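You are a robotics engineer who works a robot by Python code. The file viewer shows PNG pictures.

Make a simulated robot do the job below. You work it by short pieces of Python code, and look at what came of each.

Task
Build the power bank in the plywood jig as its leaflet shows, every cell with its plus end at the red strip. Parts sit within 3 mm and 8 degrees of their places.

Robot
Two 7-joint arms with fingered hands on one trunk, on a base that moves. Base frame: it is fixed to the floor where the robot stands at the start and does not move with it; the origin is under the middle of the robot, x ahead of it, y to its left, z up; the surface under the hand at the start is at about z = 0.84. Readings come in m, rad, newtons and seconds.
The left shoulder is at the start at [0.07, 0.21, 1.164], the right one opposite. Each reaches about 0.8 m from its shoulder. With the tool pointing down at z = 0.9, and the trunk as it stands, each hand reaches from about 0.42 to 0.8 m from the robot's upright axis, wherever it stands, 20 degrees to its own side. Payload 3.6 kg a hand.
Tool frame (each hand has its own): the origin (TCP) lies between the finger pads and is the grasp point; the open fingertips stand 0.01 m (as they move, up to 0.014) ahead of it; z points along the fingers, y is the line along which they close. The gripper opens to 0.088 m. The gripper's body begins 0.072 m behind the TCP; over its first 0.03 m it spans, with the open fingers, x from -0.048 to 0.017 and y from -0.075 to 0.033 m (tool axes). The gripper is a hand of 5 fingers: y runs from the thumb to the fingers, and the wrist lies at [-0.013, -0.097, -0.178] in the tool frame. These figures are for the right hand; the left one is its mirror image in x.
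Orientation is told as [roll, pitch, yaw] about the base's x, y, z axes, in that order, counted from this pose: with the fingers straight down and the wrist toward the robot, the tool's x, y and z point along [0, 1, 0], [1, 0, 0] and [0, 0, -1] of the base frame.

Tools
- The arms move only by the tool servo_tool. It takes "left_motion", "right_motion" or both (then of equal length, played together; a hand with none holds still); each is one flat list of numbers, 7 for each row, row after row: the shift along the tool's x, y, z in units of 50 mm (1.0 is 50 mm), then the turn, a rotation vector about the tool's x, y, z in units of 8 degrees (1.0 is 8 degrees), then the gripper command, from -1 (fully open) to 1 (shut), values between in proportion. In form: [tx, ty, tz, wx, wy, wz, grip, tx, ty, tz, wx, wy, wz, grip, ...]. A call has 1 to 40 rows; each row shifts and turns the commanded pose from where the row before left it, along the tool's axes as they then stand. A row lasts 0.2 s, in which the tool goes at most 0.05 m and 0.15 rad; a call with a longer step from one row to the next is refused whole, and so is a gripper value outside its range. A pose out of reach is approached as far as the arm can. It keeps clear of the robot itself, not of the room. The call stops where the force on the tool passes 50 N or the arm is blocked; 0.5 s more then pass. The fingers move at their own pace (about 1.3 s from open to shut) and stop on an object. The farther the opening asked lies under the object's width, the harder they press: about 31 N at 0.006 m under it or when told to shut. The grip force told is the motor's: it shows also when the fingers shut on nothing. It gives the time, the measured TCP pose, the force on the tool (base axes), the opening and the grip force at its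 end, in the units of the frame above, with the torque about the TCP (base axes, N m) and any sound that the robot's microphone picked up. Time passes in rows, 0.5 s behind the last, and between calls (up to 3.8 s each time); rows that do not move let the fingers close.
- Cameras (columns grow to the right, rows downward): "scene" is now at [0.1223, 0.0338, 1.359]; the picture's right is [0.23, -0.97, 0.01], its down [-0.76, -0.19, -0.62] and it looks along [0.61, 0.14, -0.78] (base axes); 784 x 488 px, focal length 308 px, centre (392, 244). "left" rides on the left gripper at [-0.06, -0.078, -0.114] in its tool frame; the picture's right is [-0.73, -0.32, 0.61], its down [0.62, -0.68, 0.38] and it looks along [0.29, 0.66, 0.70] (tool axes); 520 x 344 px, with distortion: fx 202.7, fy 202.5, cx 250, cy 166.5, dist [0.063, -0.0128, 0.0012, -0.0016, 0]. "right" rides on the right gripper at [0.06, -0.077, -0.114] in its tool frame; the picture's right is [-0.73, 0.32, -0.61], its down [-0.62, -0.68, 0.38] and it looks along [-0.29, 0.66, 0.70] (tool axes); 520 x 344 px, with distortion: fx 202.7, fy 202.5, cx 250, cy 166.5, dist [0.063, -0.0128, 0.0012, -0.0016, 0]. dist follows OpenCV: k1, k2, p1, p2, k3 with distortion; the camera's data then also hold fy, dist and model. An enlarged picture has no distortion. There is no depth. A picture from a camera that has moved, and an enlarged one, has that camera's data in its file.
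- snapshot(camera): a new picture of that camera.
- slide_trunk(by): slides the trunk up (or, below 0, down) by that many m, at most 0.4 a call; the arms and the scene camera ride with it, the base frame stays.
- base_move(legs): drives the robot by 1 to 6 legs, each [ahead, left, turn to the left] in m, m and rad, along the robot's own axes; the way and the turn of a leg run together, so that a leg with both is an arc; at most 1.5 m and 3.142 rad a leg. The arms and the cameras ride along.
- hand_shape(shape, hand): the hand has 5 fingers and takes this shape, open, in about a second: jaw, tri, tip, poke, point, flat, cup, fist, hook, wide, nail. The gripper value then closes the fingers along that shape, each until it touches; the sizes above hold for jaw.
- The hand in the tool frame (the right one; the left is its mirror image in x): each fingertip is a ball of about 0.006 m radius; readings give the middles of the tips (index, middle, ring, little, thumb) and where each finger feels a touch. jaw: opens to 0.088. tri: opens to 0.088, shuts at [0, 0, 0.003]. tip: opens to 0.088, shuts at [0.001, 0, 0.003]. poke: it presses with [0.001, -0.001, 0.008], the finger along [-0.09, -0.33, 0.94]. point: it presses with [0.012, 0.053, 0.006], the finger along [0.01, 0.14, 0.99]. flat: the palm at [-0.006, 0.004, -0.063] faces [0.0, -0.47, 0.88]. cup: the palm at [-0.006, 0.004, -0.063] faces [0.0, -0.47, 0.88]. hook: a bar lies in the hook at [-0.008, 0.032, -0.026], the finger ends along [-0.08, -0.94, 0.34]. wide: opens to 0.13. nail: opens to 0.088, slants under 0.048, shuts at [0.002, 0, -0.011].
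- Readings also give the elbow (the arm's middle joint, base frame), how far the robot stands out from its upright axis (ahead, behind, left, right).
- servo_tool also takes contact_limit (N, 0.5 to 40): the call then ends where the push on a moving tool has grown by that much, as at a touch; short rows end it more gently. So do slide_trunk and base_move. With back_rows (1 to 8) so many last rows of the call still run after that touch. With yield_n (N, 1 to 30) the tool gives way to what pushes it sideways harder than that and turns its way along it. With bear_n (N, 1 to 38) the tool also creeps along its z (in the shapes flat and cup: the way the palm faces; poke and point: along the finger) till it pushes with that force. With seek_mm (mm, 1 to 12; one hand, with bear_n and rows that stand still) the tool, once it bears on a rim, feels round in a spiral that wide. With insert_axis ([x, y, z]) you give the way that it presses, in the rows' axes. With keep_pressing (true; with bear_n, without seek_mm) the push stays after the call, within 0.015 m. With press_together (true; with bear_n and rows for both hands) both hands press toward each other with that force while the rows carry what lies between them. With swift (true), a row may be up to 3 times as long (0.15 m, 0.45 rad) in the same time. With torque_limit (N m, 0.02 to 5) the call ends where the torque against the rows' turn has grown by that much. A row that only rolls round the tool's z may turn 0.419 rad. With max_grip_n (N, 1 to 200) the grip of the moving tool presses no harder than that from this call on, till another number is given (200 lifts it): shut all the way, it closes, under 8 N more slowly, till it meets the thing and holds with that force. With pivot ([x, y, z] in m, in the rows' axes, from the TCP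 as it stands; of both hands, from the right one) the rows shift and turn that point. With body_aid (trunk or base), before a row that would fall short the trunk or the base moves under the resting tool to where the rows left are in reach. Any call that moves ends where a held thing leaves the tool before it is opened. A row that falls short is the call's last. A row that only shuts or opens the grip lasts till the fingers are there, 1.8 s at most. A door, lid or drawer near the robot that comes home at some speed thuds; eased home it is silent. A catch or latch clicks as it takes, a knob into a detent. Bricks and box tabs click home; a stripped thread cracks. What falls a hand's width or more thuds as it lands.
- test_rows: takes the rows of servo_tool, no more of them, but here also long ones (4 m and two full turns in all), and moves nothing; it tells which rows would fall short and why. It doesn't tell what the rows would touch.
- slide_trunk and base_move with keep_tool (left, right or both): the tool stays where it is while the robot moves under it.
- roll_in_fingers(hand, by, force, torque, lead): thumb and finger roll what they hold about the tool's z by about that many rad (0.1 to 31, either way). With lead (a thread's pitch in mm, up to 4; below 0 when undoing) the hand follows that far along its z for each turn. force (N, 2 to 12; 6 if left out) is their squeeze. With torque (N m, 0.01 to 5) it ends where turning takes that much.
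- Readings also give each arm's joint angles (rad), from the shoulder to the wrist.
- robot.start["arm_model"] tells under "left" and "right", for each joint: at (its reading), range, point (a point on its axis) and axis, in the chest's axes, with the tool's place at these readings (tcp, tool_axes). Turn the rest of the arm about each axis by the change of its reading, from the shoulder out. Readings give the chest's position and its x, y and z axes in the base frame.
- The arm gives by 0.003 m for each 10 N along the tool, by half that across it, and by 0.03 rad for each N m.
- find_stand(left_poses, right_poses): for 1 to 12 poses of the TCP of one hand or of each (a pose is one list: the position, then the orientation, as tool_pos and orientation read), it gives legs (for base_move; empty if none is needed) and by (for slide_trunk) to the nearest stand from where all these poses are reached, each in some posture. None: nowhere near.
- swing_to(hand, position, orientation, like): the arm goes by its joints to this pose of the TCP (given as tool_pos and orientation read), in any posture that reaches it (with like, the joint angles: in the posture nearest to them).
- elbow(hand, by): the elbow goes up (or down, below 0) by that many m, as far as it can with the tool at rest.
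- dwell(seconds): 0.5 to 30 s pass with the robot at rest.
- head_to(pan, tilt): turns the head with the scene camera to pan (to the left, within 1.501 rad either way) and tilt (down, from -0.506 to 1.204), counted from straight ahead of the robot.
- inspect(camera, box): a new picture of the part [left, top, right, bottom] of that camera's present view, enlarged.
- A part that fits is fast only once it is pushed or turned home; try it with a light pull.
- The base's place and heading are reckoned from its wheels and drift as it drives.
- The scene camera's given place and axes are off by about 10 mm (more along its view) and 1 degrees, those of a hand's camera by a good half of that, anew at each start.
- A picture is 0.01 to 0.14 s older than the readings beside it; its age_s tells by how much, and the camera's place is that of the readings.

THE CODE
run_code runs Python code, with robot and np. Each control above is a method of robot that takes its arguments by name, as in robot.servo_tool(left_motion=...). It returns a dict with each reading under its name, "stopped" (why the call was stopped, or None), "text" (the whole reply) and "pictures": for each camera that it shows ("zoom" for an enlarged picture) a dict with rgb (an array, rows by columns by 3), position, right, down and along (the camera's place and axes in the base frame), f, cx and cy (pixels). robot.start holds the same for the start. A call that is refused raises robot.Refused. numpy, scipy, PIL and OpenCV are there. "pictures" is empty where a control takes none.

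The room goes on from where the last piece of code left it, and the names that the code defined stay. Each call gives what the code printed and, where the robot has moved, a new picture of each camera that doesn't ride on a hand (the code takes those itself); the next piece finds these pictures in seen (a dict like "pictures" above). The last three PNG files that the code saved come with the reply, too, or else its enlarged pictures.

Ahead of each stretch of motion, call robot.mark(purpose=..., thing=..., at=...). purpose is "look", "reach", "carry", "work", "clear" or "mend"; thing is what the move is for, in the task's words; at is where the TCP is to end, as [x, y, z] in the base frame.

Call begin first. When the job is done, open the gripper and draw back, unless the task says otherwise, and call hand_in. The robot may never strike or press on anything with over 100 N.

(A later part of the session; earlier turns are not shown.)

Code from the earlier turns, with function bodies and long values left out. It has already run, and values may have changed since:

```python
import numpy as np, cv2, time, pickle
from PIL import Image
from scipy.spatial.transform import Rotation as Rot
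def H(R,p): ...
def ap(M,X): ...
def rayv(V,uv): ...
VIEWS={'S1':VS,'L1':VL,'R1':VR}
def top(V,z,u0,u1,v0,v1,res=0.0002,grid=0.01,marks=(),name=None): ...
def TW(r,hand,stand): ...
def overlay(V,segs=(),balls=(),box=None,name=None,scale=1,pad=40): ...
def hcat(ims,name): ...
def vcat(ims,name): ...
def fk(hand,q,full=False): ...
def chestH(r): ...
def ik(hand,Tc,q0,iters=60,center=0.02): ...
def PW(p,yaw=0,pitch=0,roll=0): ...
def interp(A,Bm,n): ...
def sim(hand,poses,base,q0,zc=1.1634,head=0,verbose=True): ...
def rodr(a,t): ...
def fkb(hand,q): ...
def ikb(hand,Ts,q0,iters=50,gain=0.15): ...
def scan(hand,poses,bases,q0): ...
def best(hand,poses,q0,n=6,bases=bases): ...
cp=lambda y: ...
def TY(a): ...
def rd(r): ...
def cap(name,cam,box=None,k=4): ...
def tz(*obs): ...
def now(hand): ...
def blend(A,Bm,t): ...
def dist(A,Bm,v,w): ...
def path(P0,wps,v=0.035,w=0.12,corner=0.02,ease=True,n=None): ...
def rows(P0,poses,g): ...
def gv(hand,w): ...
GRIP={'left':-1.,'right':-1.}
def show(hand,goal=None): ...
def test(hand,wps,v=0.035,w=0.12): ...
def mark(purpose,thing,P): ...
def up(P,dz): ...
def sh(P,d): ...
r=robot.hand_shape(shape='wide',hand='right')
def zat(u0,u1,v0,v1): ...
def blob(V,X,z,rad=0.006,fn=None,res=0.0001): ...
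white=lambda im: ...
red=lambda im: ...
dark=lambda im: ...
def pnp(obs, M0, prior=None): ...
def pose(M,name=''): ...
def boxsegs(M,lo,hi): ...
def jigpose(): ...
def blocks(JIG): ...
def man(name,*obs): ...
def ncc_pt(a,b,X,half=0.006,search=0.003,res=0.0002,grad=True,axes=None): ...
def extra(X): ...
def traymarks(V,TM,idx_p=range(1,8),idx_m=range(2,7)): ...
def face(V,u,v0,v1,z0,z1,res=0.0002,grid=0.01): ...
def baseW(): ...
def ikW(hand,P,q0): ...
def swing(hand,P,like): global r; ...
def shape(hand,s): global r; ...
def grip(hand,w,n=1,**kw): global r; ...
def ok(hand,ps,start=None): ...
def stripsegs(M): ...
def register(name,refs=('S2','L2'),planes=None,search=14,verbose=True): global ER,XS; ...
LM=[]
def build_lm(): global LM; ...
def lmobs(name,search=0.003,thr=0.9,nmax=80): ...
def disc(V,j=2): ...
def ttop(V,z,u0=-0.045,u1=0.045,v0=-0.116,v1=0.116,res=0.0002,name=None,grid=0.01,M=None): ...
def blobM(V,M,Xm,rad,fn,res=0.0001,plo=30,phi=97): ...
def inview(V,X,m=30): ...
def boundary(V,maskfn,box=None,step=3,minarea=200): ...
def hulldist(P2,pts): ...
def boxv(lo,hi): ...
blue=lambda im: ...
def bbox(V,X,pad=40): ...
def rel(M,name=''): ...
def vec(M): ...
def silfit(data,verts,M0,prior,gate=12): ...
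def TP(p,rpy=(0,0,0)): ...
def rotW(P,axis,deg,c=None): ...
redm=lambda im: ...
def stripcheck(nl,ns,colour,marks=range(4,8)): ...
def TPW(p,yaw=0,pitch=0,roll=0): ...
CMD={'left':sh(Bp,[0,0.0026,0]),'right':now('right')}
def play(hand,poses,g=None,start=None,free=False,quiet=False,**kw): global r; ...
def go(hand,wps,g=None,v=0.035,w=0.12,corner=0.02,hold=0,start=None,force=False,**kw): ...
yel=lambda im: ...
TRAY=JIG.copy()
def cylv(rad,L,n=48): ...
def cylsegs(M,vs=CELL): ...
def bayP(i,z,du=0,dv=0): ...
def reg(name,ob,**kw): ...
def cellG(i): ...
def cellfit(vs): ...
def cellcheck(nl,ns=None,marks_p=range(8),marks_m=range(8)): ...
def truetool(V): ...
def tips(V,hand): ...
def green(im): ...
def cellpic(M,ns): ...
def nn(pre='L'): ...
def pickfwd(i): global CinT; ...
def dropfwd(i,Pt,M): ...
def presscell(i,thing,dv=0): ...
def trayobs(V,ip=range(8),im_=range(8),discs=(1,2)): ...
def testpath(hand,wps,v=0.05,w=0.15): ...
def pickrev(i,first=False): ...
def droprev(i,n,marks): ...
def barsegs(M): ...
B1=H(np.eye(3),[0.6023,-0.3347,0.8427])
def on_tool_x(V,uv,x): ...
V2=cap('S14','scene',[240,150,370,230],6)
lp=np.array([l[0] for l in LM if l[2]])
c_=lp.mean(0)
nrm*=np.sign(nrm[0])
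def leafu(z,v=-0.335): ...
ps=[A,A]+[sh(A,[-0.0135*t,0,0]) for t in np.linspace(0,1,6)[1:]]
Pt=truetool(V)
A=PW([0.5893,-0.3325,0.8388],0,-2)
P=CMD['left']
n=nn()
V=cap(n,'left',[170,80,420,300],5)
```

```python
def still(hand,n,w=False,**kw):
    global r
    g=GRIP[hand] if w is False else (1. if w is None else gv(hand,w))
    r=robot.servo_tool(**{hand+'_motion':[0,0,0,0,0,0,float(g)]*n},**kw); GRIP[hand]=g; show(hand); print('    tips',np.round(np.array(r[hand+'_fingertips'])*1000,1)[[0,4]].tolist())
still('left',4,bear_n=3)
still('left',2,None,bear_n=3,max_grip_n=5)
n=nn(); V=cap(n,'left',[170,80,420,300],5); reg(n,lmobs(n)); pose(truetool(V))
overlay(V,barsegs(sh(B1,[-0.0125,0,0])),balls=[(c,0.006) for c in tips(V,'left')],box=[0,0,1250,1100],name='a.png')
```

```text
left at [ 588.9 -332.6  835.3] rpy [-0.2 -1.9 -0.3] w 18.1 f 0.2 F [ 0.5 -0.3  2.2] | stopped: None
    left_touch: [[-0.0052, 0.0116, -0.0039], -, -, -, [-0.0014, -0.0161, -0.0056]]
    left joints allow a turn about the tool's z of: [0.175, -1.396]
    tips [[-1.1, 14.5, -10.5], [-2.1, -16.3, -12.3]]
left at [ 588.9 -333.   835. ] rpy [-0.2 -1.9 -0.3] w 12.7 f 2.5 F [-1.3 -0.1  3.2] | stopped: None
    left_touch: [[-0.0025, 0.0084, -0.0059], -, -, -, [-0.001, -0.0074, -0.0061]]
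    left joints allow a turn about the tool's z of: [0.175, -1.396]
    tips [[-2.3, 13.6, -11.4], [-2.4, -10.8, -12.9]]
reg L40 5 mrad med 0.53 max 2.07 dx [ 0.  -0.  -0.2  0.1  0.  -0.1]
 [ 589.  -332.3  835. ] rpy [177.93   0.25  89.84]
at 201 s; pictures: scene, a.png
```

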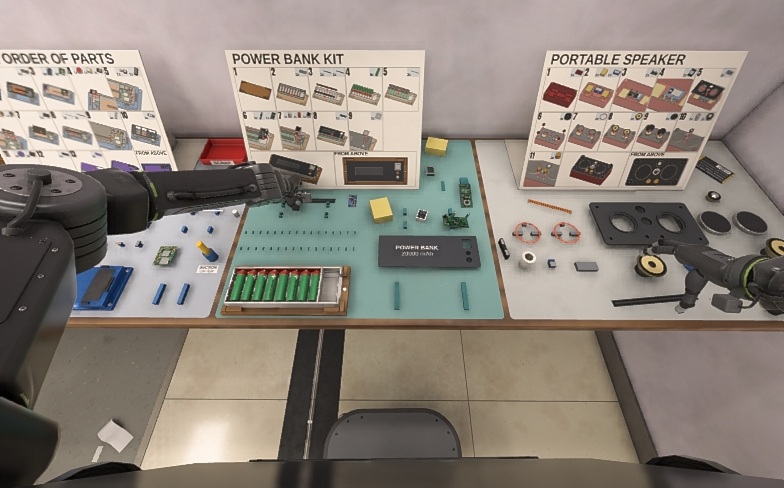

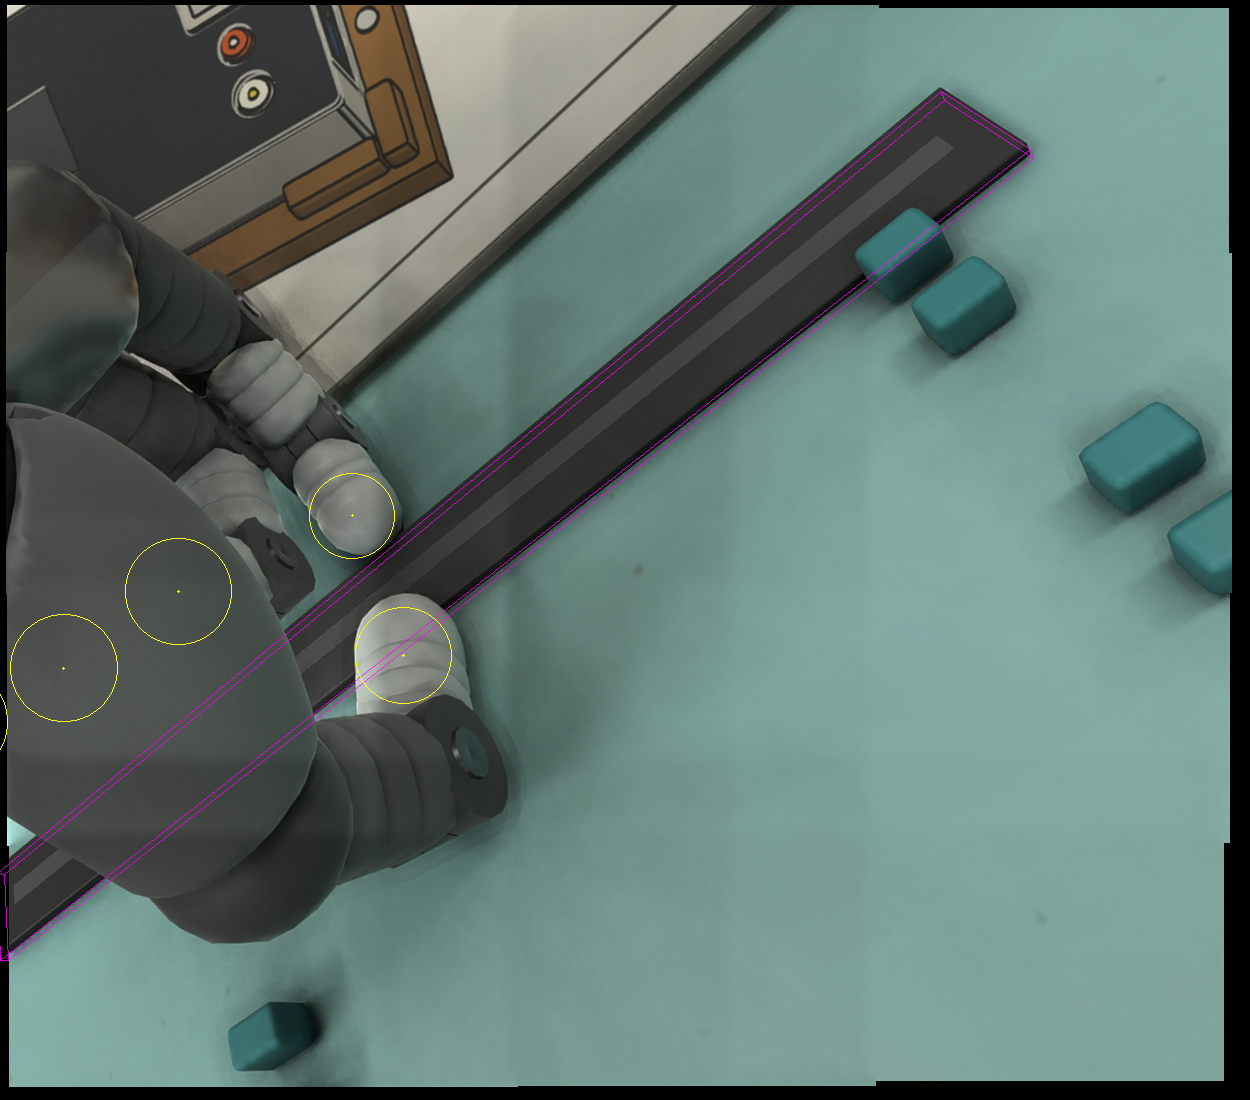

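```python
Pt=truetool(V); CMD['left']=sh(Pt,[0,0,-0.001]); BinT=np.linalg.inv(Pt)@sh(B1,[-0.0121,-0.0003,0])
P=CMD['left']
mark('carry','first bar',TPW([15.9,20.5,17]))
play('left',[P,sh(P,[0.0005,0,0.004]),sh(P,[0.0005,0,0.012]),sh(P,[0.0005,0,0.020]),sh(P,[0,0,0.028])],free=True)
n=nn(); V=cap(n,'left',[150,80,420,300],5); reg(n,lmobs(n)); pose(truetool(V))
overlay(V,barsegs(truetool(V)@BinT),box=[0,0,1350,1100],name='a.png')
```

```text
left at [ 589.2 -332.5  861.3] rpy [-0.2 -1.9 -0.3] w 10.7 f 5.3 F [-0.6 -0.3 -0.4] err [ 0.1 -0.2 -0.7] mm [ 0.03  0.13 -0.1 ] deg | stopped: None
    left_touch: [[0.0007, 0.0074, -0.0063], -, -, -, [0.0016, -0.0063, -0.006]]
    left joints allow a turn about the tool's z of: [0.175, -1.396]
reg L41 10 mrad med 0.31 max 1.69 dx [-0.6 -0.1 -0.2  0.  -0.4 -0.8]
 [ 588.9 -332.5  861. ] rpy [177.94   0.13  89.86]
at 202 s; pictures: scene, a.png
```

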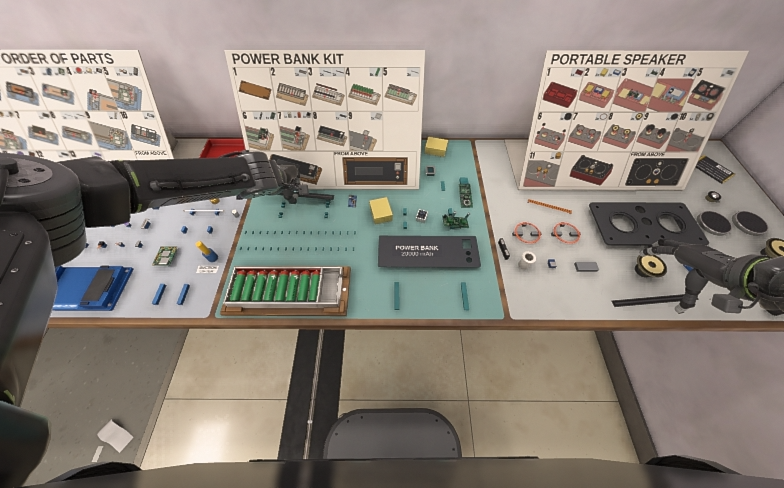

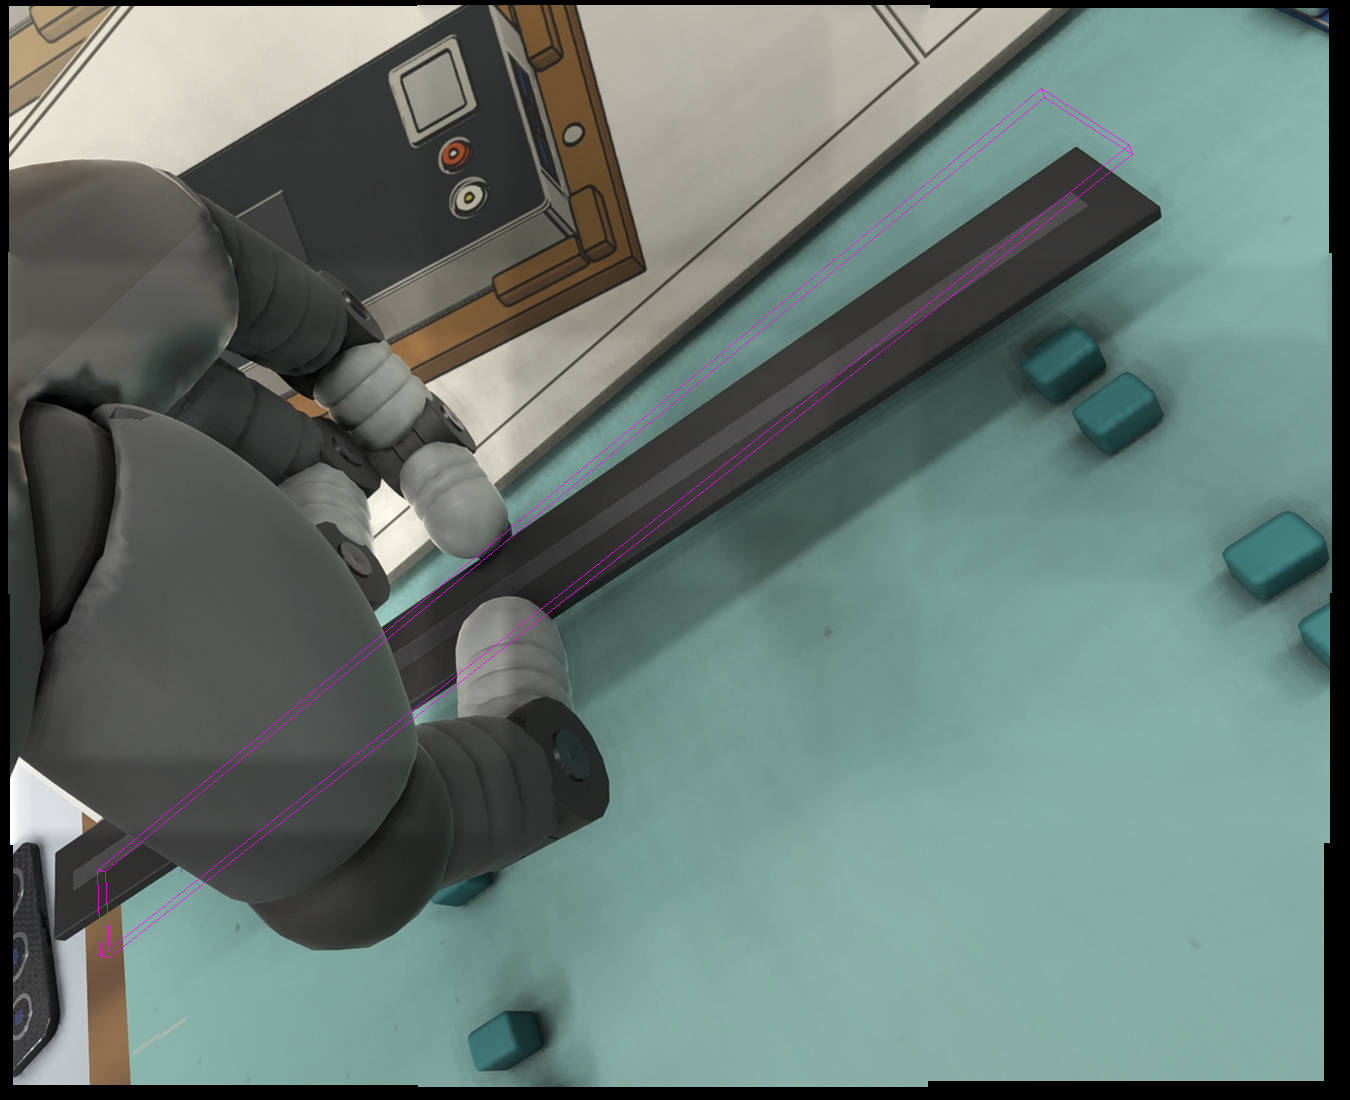

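```python
def barpnp(V,c,M0):
    # c: right-far, right-near, left-far, left-near top corners
    X=[[0.007,-0.0893,0],[-0.007,-0.0893,0],[0.007,0.0893,0],[-0.007,0.0893,0]]
    M=pnp([(V,x,p) for x,p in zip(X,c) if p is not None],M0,prior=[.001,.003,.001,.3,.1,.3]); return M
M=barpnp(V,[(1076,148),(1160,207),(56,854),(55,935)],truetool(V)@BinT); pose(M,'bar'); pose(np.linalg.inv(truetool(V))@M,'in tool'); pose(BinT,'was')
overlay(V,barsegs(M),box=[0,0,1350,1100],name='a.png')
```

```text
pnp rms mrad 1.38 max 4.45
bar [ 590.2 -336.   867.6] rpy [ 6.21  1.21 -0.97]
in tool [-3.5  1.5 -6.6] rpy [-173.69   -3.28   90.83]
was [-2.7  1.4 -7.6] rpy [-179.74   -2.07   89.84]
at 202 s; pictures: a.png
```

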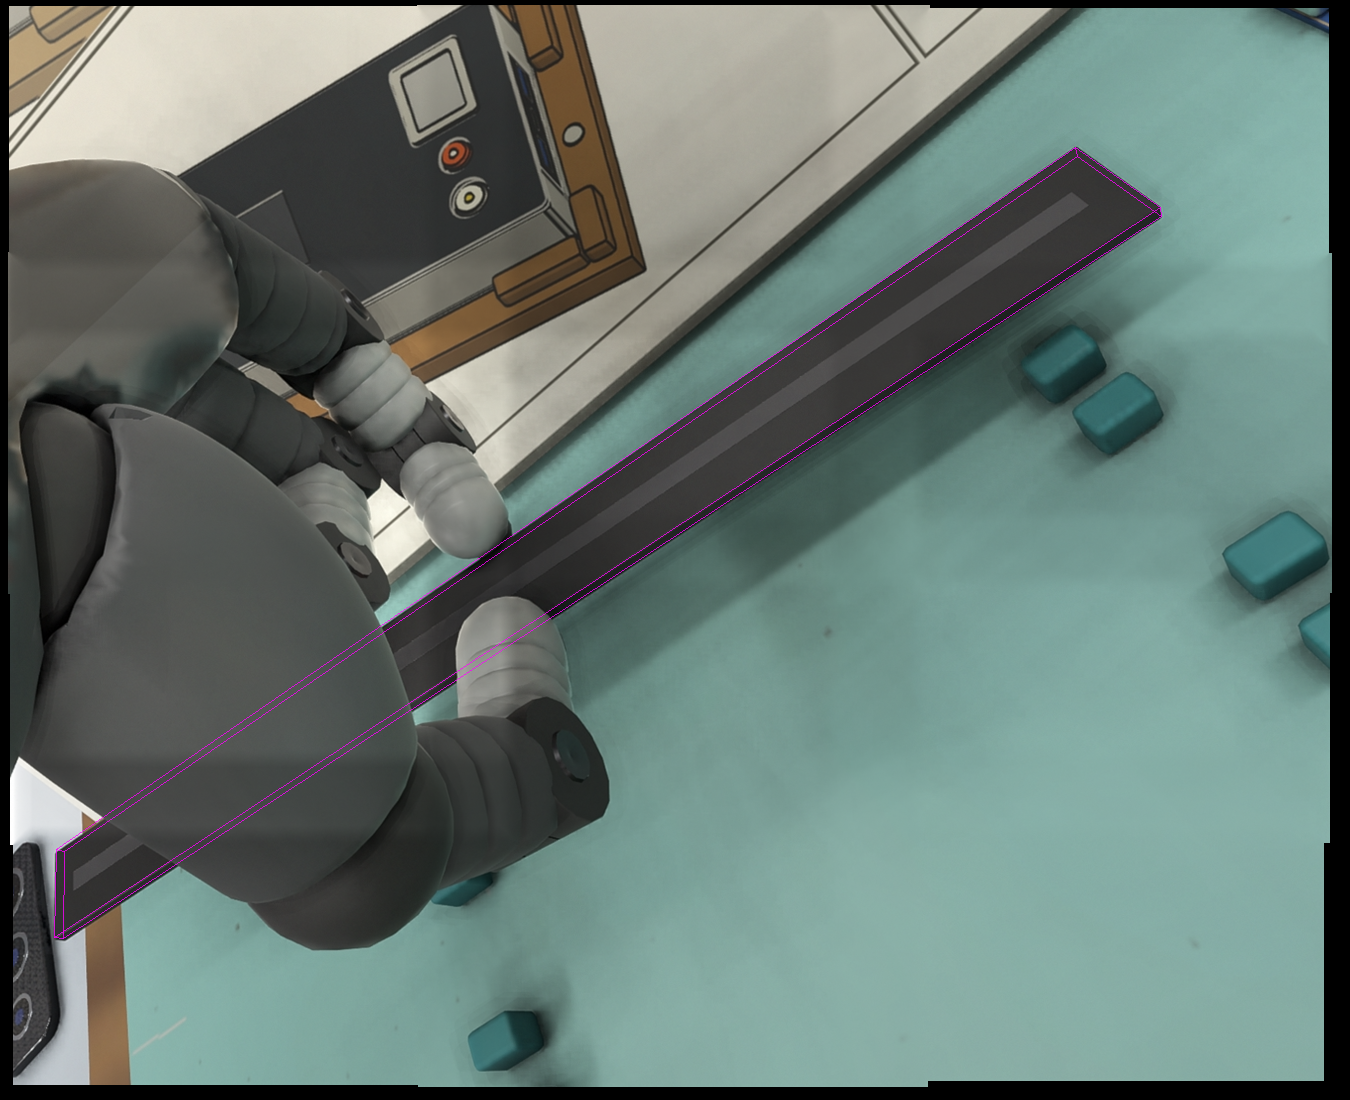

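```python
Pt=truetool(V); BinT=np.linalg.inv(Pt)@M; CMD['left']=blend(CMD['left'],Pt,0.6)
Q=TP([15.9,18.2,34],(1.0,0,0))@np.linalg.inv(BinT)
P=CMD['left']
go('left',[sh(P,[-0.02,0,0.03]),up(Q,0.012),Q],v=0.024,w=0.05,free=True)
def rimobs(V,ref='S8',pts=None,thr=0.55):
    return []
n=nn(); V=cap(n,'left',[130,60,460,320],4); reg(n,trayobs(V,(),(),(1,2))+lmobs(n)); rel(truetool(V),'tool')
RIM=boxsegs(TRAY,[-0.0376,-0.0684,0.0223],[0.0376,0.1084,0.0224])
overlay(V,barsegs(truetool(V)@BinT)+RIM,box=[0,0,1320,1040],name='a.png')
V2=cap('S15','scene',[200,180,400,325],6); reg('S15',lmobs('S15')+[disc(V2)]*5)
overlay(V2,barsegs(truetool(V)@BinT),box=[150,450,950,800],scale=1.6,name='b.png')
```

```text
left at [ 362.2 -330.4  879.4] rpy [-5.2 -3.2  0.8] w 10.6 f 4.6 F [-0.5 -0.5  0.2] err [-1.1  0.9  1.7] mm [ 0.15  0.04 -0.13] deg | stopped: None
    left_touch: [[0.0008, 0.0088, -0.0063], -, -, -, [0.0005, -0.0065, -0.0058]]
    left joints allow a turn about the tool's z of: [0.873, -1.396]
reg L42 4 mrad med 0.29 max 0.66 dx [-0.8 -0.9 -0.8  2.6 -2.4 -0.2]
tool in tray [14.1 21.9 28.3] rpy [176.84   5.17  90.78]
reg S15 28 mrad med 0.21 max 0.79 dx [-0.2  0.2 -0.4 -0.2  0.1 -0.3]
at 205 s; pictures: scene, a.png, b.png
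```

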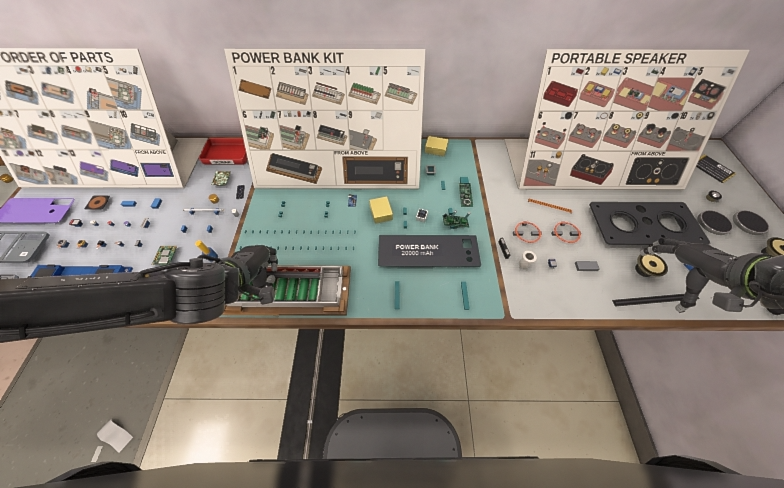

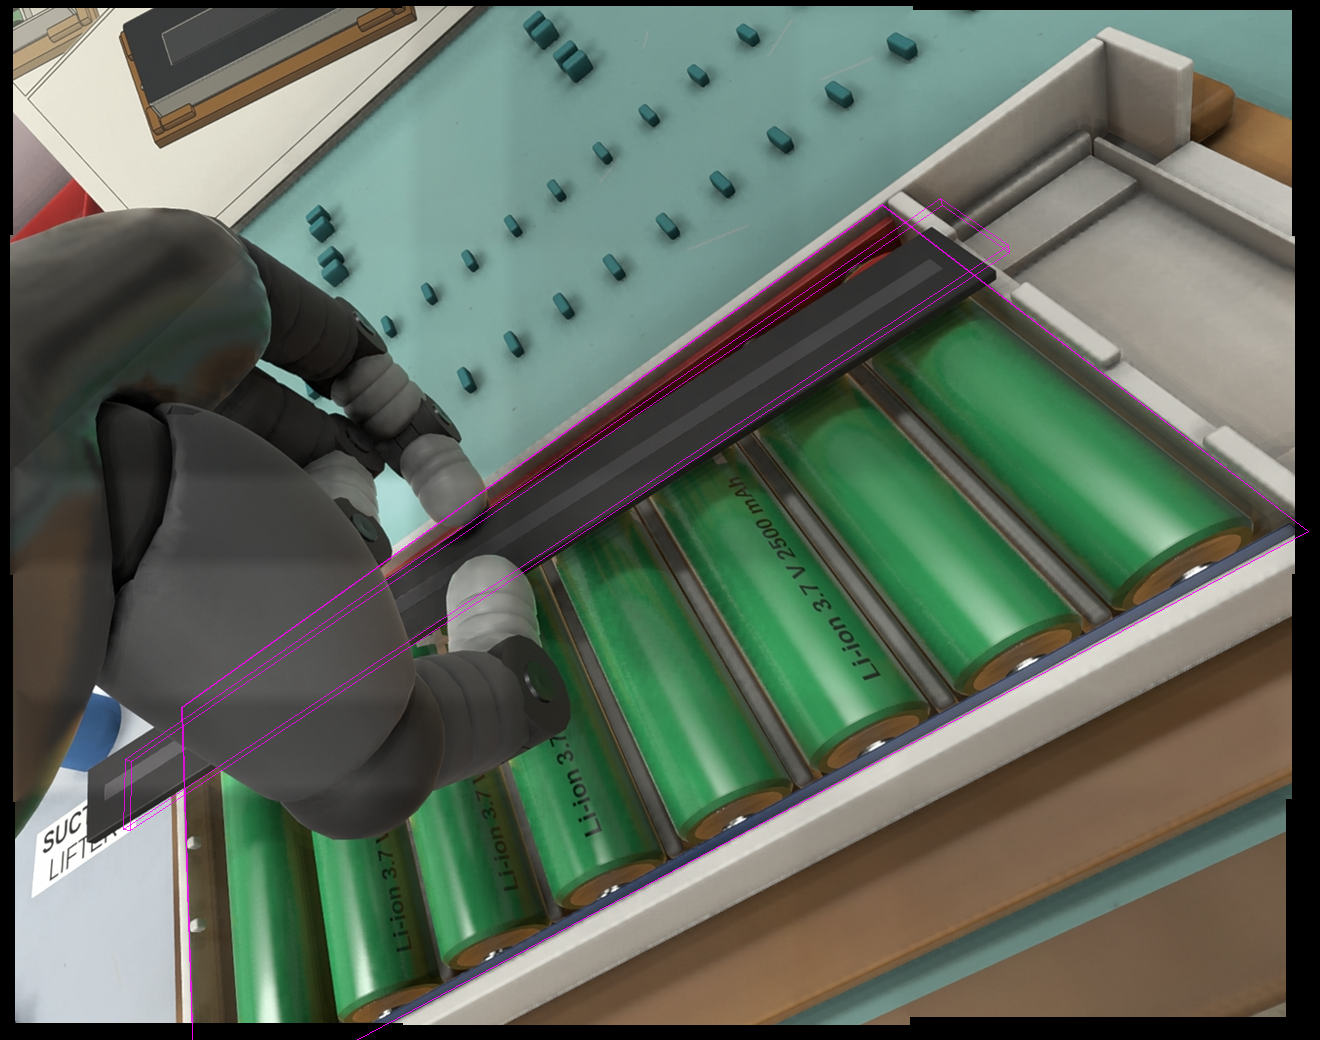

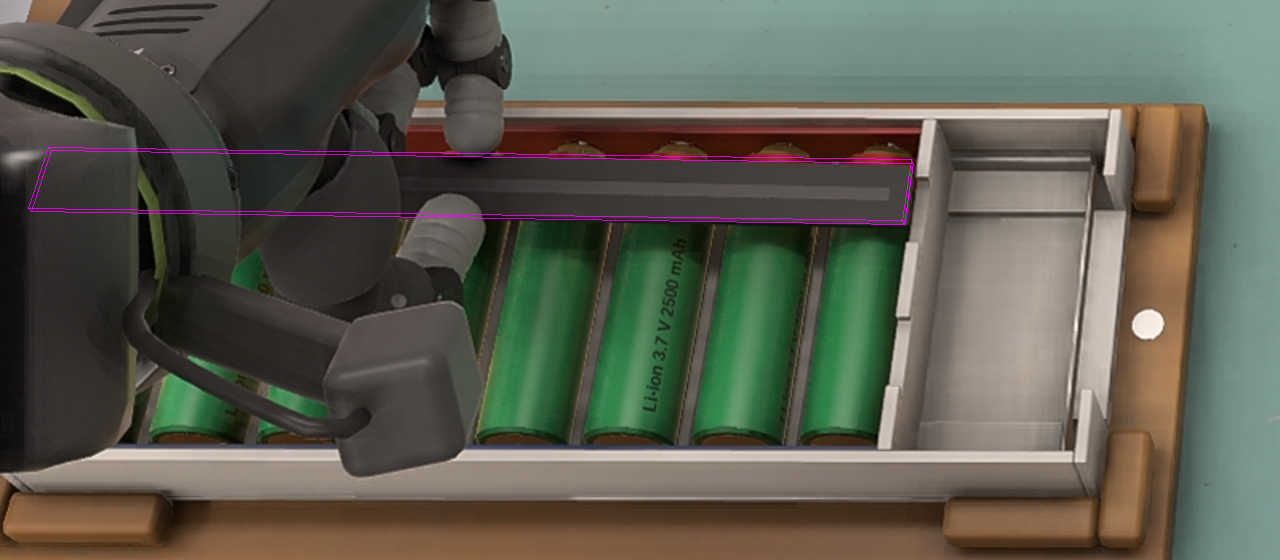

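```python
X4=[[0.007,-0.0893,0],[-0.007,-0.0893,0],[0.007,0.0893,0],[-0.007,0.0893,0]]
ob=[(V,x,p) for x,p in zip(X4,[(931,228),(996,271),(89,772),(87,837)])]
ob2=[(V2,x,(150+p[0]/1.6-0.2,450+p[1]/1.6-0.2)) for x,p in zip(X4,[(911,162),(904,221)])]
M=pnp(ob,truetool(V)@BinT,prior=[.001,.003,.001,.3,.1,.3]); rel(M,'hand only')
M=pnp(ob+ob2*2,M,prior=[.001,.003,.001,.3,.1,.3]); rel(M,'both'); pose(np.linalg.inv(truetool(V))@M,'in tool')
print(np.round(ap(np.linalg.inv(TRAY)@M,np.array(X4))*1000,1))
hcat([overlay(V,barsegs(M)+RIM,box=[860,170,1060,340],scale=3),overlay(V2,barsegs(M),box=[640,520,760,620],scale=5),overlay(V,barsegs(M)+RIM,box=[60,720,260,890],scale=3)],'a.png')
```

```text
pnp rms mrad 2.06 max 7.17
hand only in tray [15.5 18.8 34.9] rpy [6.89 0.71 2.34]
pnp rms mrad 1.74 max 6.63
both in tray [15.  19.9 35.5] rpy [5.8  1.53 1.62]
in tool [-2.7  1.3 -7. ] rpy [-168.97   -4.61   89.02]
[[ 24.3 -68.7  26.3]
 [ 10.3 -69.1  26.7]
 [ 19.7 108.9  44.4]
 [  5.7 108.5  44.7]]
at 205 s; pictures: a.png
```

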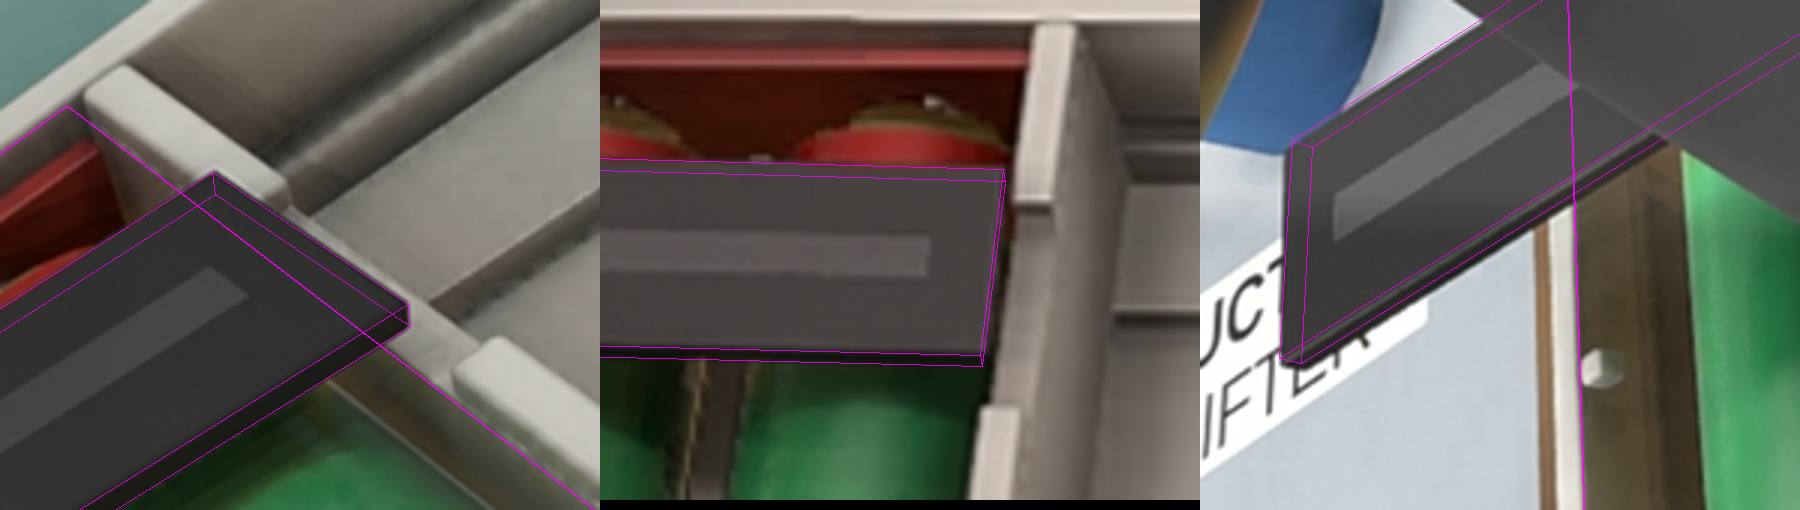

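```python
Pt=truetool(V); CMD['left']=blend(Pt,CMD['left'],0.15)
Mg=H(Rot.from_euler('z',-1.8,degrees=True).as_matrix()@M[:3,:3],ap(TRAY,[0.0158,0.0178,0.0355]))
A=Mg@np.linalg.inv(M)@Pt
play('left',[blend(CMD['left'],A,0.7),up(A,-0.001),up(A,-0.004),up(A,-0.007),up(A,-0.0095),up(A,-0.0115)],contact_limit=3)
n=nn(); V=cap(n,'left',[130,60,460,320],4); reg(n,trayobs(V,(),(),(1,2))+lmobs(n)); rel(truetool(V),'tool')
SEAT=TP([15.9,18.5,22.1])
overlay(V,barsegs(SEAT),box=[0,0,1320,1040],name='a.png')
V2=cap('S16','scene',[200,180,400,325],6); reg('S16',lmobs('S16')+[disc(V2)]*5)
overlay(V2,barsegs(SEAT),box=[150,450,950,800],scale=1.6,name='b.png')
```

```text
left at [ 363.  -333.8  866.1] rpy [-5.2 -2.9 -0.8] w 10.7 f 4.9 F [ 0.7 -1.   0.2] err [-0.5 -1.3 -1.3] mm [0.03 0.22 0.12] deg | stopped: None
    left_touch: [[-0.0004, 0.0084, -0.0049], -, -, -, [0.0009, -0.0062, -0.006]]
    left joints allow a turn about the tool's z of: [5.76, -1.396]
reg L43 7 mrad med 0.19 max 0.44 dx [-0.6 -0.3 -0.4  0.5 -0.6  0.5]
tool in tray [15.3 19.  15.5] rpy [176.96   5.15  89.03]
reg S16 31 mrad med 0.12 max 0.70 dx [-0.3  0.2 -0.3 -0.2  0.2 -0.4]
at 207 s; pictures: scene, a.png, b.png
```

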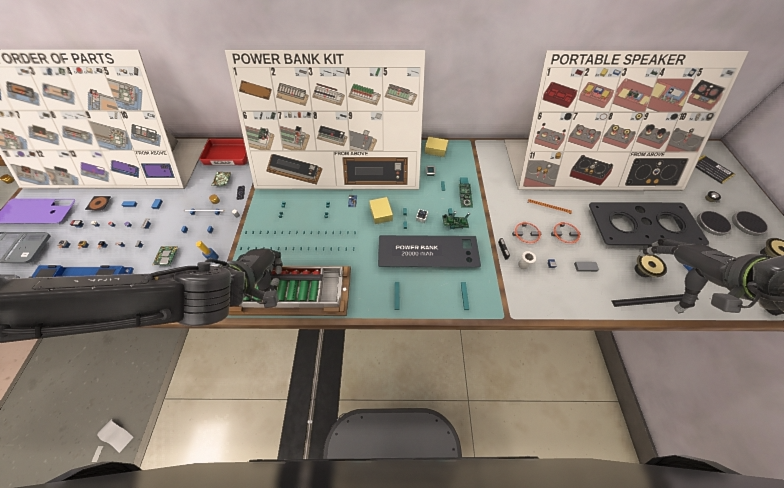

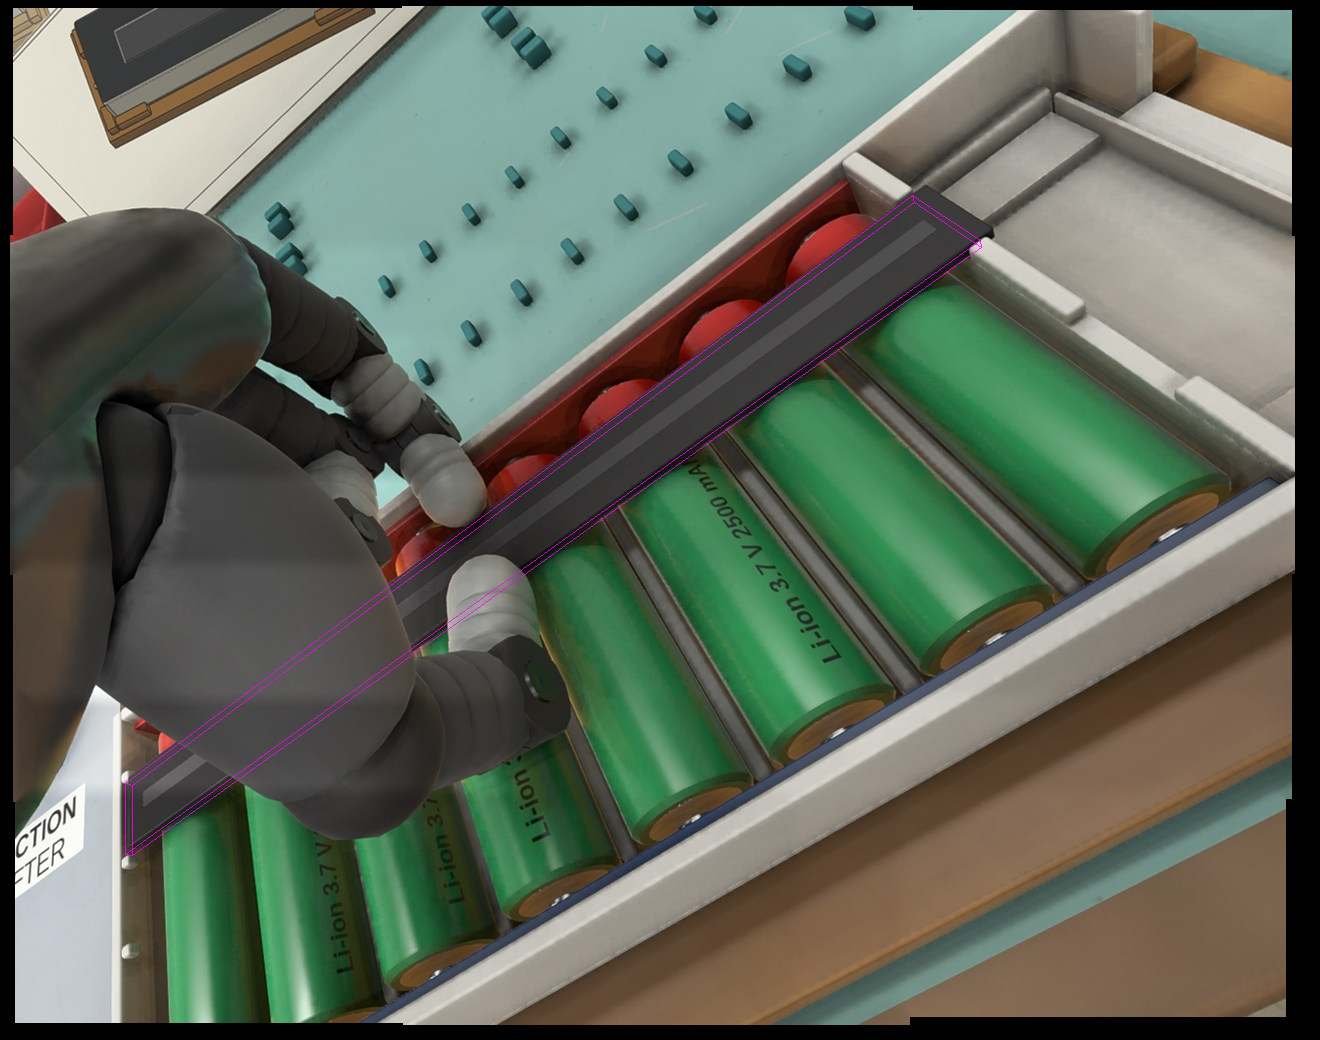

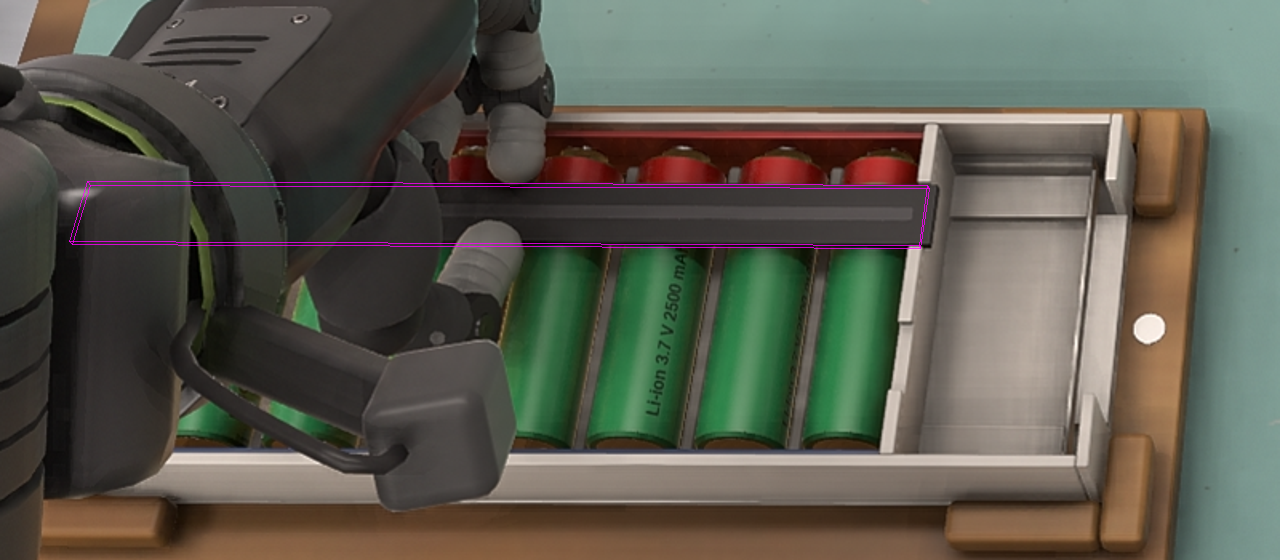

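```python
import inspect as _i
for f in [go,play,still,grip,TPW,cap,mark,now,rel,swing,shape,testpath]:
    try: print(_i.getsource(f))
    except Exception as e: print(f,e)
print(rel(CMD['left']), rel(now('left')))
```

```text
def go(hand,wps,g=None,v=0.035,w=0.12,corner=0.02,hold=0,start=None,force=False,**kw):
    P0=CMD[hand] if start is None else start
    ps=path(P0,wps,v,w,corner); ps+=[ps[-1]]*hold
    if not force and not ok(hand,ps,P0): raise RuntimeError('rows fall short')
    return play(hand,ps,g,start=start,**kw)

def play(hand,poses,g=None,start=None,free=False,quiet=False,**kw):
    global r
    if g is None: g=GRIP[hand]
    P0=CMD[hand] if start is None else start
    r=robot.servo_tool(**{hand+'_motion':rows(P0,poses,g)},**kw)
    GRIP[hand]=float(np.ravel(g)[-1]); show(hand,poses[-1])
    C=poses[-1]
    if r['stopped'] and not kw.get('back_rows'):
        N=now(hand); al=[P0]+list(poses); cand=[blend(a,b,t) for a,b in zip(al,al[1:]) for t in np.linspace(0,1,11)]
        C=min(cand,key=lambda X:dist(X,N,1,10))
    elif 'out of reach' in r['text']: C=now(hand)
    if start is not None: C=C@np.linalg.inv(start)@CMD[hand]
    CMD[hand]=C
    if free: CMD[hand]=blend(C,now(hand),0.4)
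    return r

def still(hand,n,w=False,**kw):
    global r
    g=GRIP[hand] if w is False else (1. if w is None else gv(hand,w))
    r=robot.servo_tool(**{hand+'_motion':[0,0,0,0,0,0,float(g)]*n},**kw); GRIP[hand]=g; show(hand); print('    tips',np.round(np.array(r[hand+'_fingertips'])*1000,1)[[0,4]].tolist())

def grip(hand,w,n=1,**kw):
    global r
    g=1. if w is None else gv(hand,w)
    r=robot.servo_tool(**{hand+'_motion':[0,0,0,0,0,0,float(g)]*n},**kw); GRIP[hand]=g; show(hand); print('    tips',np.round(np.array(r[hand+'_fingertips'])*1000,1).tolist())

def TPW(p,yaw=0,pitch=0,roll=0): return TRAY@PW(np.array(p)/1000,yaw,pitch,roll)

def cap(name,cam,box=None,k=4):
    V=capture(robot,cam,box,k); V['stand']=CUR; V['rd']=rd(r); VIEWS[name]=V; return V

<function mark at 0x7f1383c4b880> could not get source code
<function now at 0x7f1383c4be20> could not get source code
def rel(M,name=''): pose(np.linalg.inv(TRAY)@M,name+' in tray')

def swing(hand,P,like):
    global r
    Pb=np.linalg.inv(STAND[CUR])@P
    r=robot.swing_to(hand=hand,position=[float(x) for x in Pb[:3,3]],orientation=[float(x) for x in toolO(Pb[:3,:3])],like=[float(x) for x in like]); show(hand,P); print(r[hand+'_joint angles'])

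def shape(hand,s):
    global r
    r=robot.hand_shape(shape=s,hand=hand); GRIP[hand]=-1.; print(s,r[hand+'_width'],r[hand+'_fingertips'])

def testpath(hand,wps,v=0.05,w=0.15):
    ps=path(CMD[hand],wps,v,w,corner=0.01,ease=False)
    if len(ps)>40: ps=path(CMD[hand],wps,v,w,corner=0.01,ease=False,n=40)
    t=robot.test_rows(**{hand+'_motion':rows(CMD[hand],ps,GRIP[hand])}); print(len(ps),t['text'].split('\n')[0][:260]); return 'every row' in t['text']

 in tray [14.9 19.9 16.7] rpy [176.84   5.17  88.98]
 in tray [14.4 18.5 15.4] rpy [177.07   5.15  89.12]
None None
at 207 s; pictures: none, as the robot has not moved
```

```python
V=cap(nn('L'),'left',[130,60,460,320],4); nm=list(VIEWS)[-1]; print(nm)
reg(nm,lmobs(nm)+trayobs(V,(),(),(1,2)))
T=truetool(V); rel(T,'true')
from PIL import Image
Image.fromarray(V['rgb']).save('a.png')
ttop(V,22.1)
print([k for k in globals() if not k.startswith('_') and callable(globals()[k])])
```

```text
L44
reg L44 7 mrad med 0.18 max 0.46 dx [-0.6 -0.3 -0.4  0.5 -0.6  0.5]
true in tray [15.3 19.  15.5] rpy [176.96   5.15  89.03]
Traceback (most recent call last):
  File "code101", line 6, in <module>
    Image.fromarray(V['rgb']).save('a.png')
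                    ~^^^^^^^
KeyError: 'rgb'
at 207 s; pictures: 977_zoom.png, 978_zoom.png, 979_zoom.png
```

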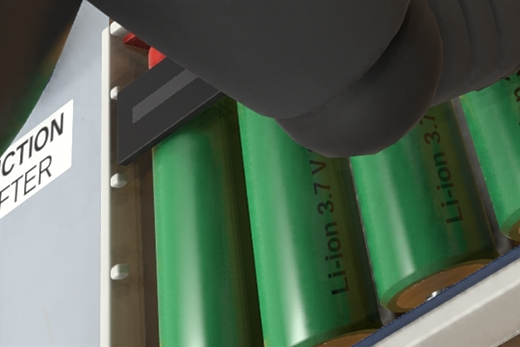

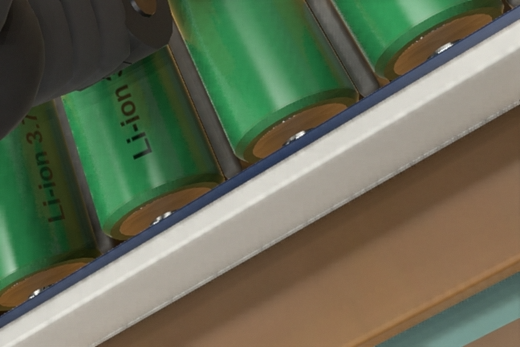

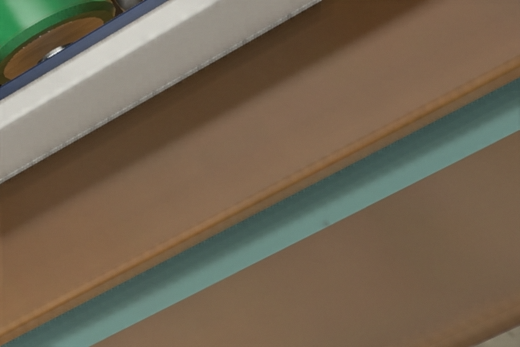

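```python
V=VIEWS['L44']
overlay(V,barsegs(SEAT),box=[0,0,V['img'].shape[1],V['img'].shape[0]],name='a.png')
S=cap('S17','scene',[200,180,400,325],6); reg('S17',lmobs('S17')+[disc(S)]*5)
overlay(S,barsegs(SEAT),name='b.png',scale=1.5,pad=100)
```

```text
reg S17 31 mrad med 0.12 max 0.70 dx [-0.3  0.2 -0.3 -0.2  0.2 -0.4]
at 207 s; pictures: a.png, b.png
```

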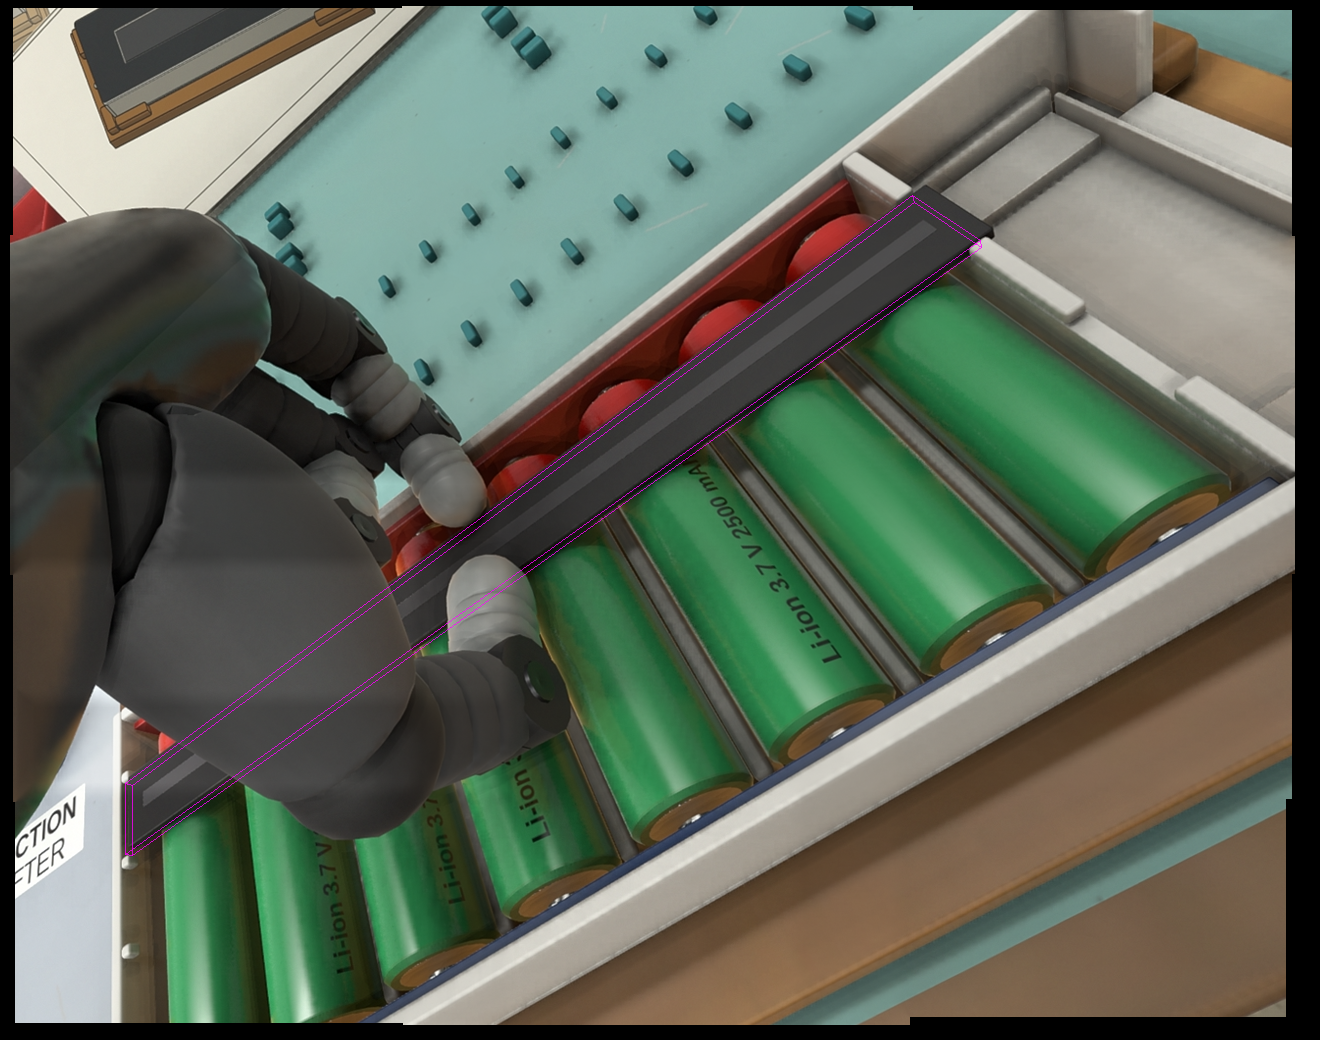

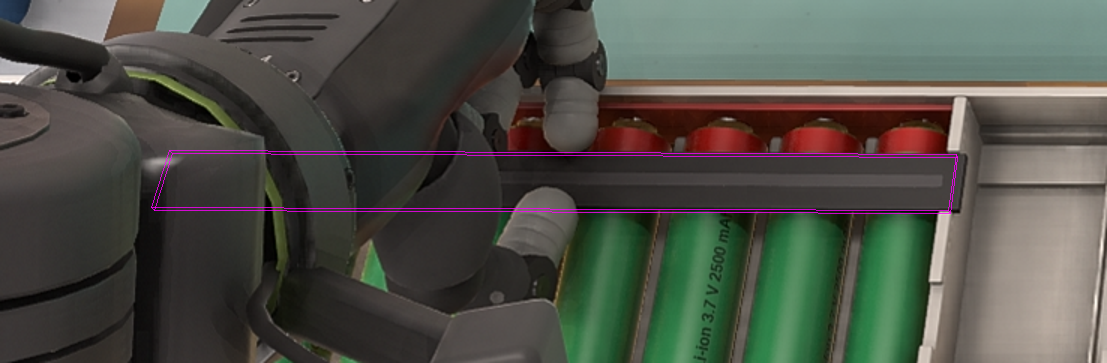

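```python
P=CMD['left'].copy(); P[:3,3]+=TRAY[:3,:3]@np.array([0,0.001,-0.0005])
mark('work','black bar 1',P)
play('left',[P,P,P,P],bear_n=5)
print(r['text'][:600])
rel(now('left'))
```

```text
left at [ 363.9 -332.8  865.1] rpy [-5.1 -3.1 -0.8] w 11.3 f 4.7 F [0.2 1.1 4.6] err [ 0.4 -1.4 -1.8] mm [0.08 0.05 0.06] deg | stopped: None
    left_touch: [[0.001, 0.0081, -0.0061], -, -, -, [-0.0014, -0.0065, -0.0069]]
    left joints allow a turn about the tool's z of: [1.047, -0.698]
    heard: snap
time_s: 208.0
left_tool_pos: [0.4458, -0.2086, 0.8651]
left_orientation: [-0.089, -0.054, 0.29]
left_ft_force: [-0.1, 1.1, 4.6]
left_mean force: [0.14, 0.81, 4.49]
left_wrist_torque: [-0.02, 0.0, 0.0]
left_width: 0.0113
left_finger_force: 4.7
left_shape: nail
left_fingertips: [[-0.0022, 0.0118, -0.0107], [0.0068, -0.0022, -0.0475], [0.0211, -0.0038, -0.053], [0.0312, -0.0052, -0.0577], [-0.0017, -0.0111, -0.0113]]
left_touch: [[0.001, 0.0081, -0.0061], -, -, -, [-0.0014, -0.0065, -0.0069]]
left_joint angles: [1.206, 1.154, -2.033, 2.145, 0.08, -0.85, 1.74]
left_elbow: [0.1651, -0.0388, 1.2042]
 in tray [15.4 19.5 14.4] rpy [176.89   5.09  89.05]
at 208 s; pictures: scene
```

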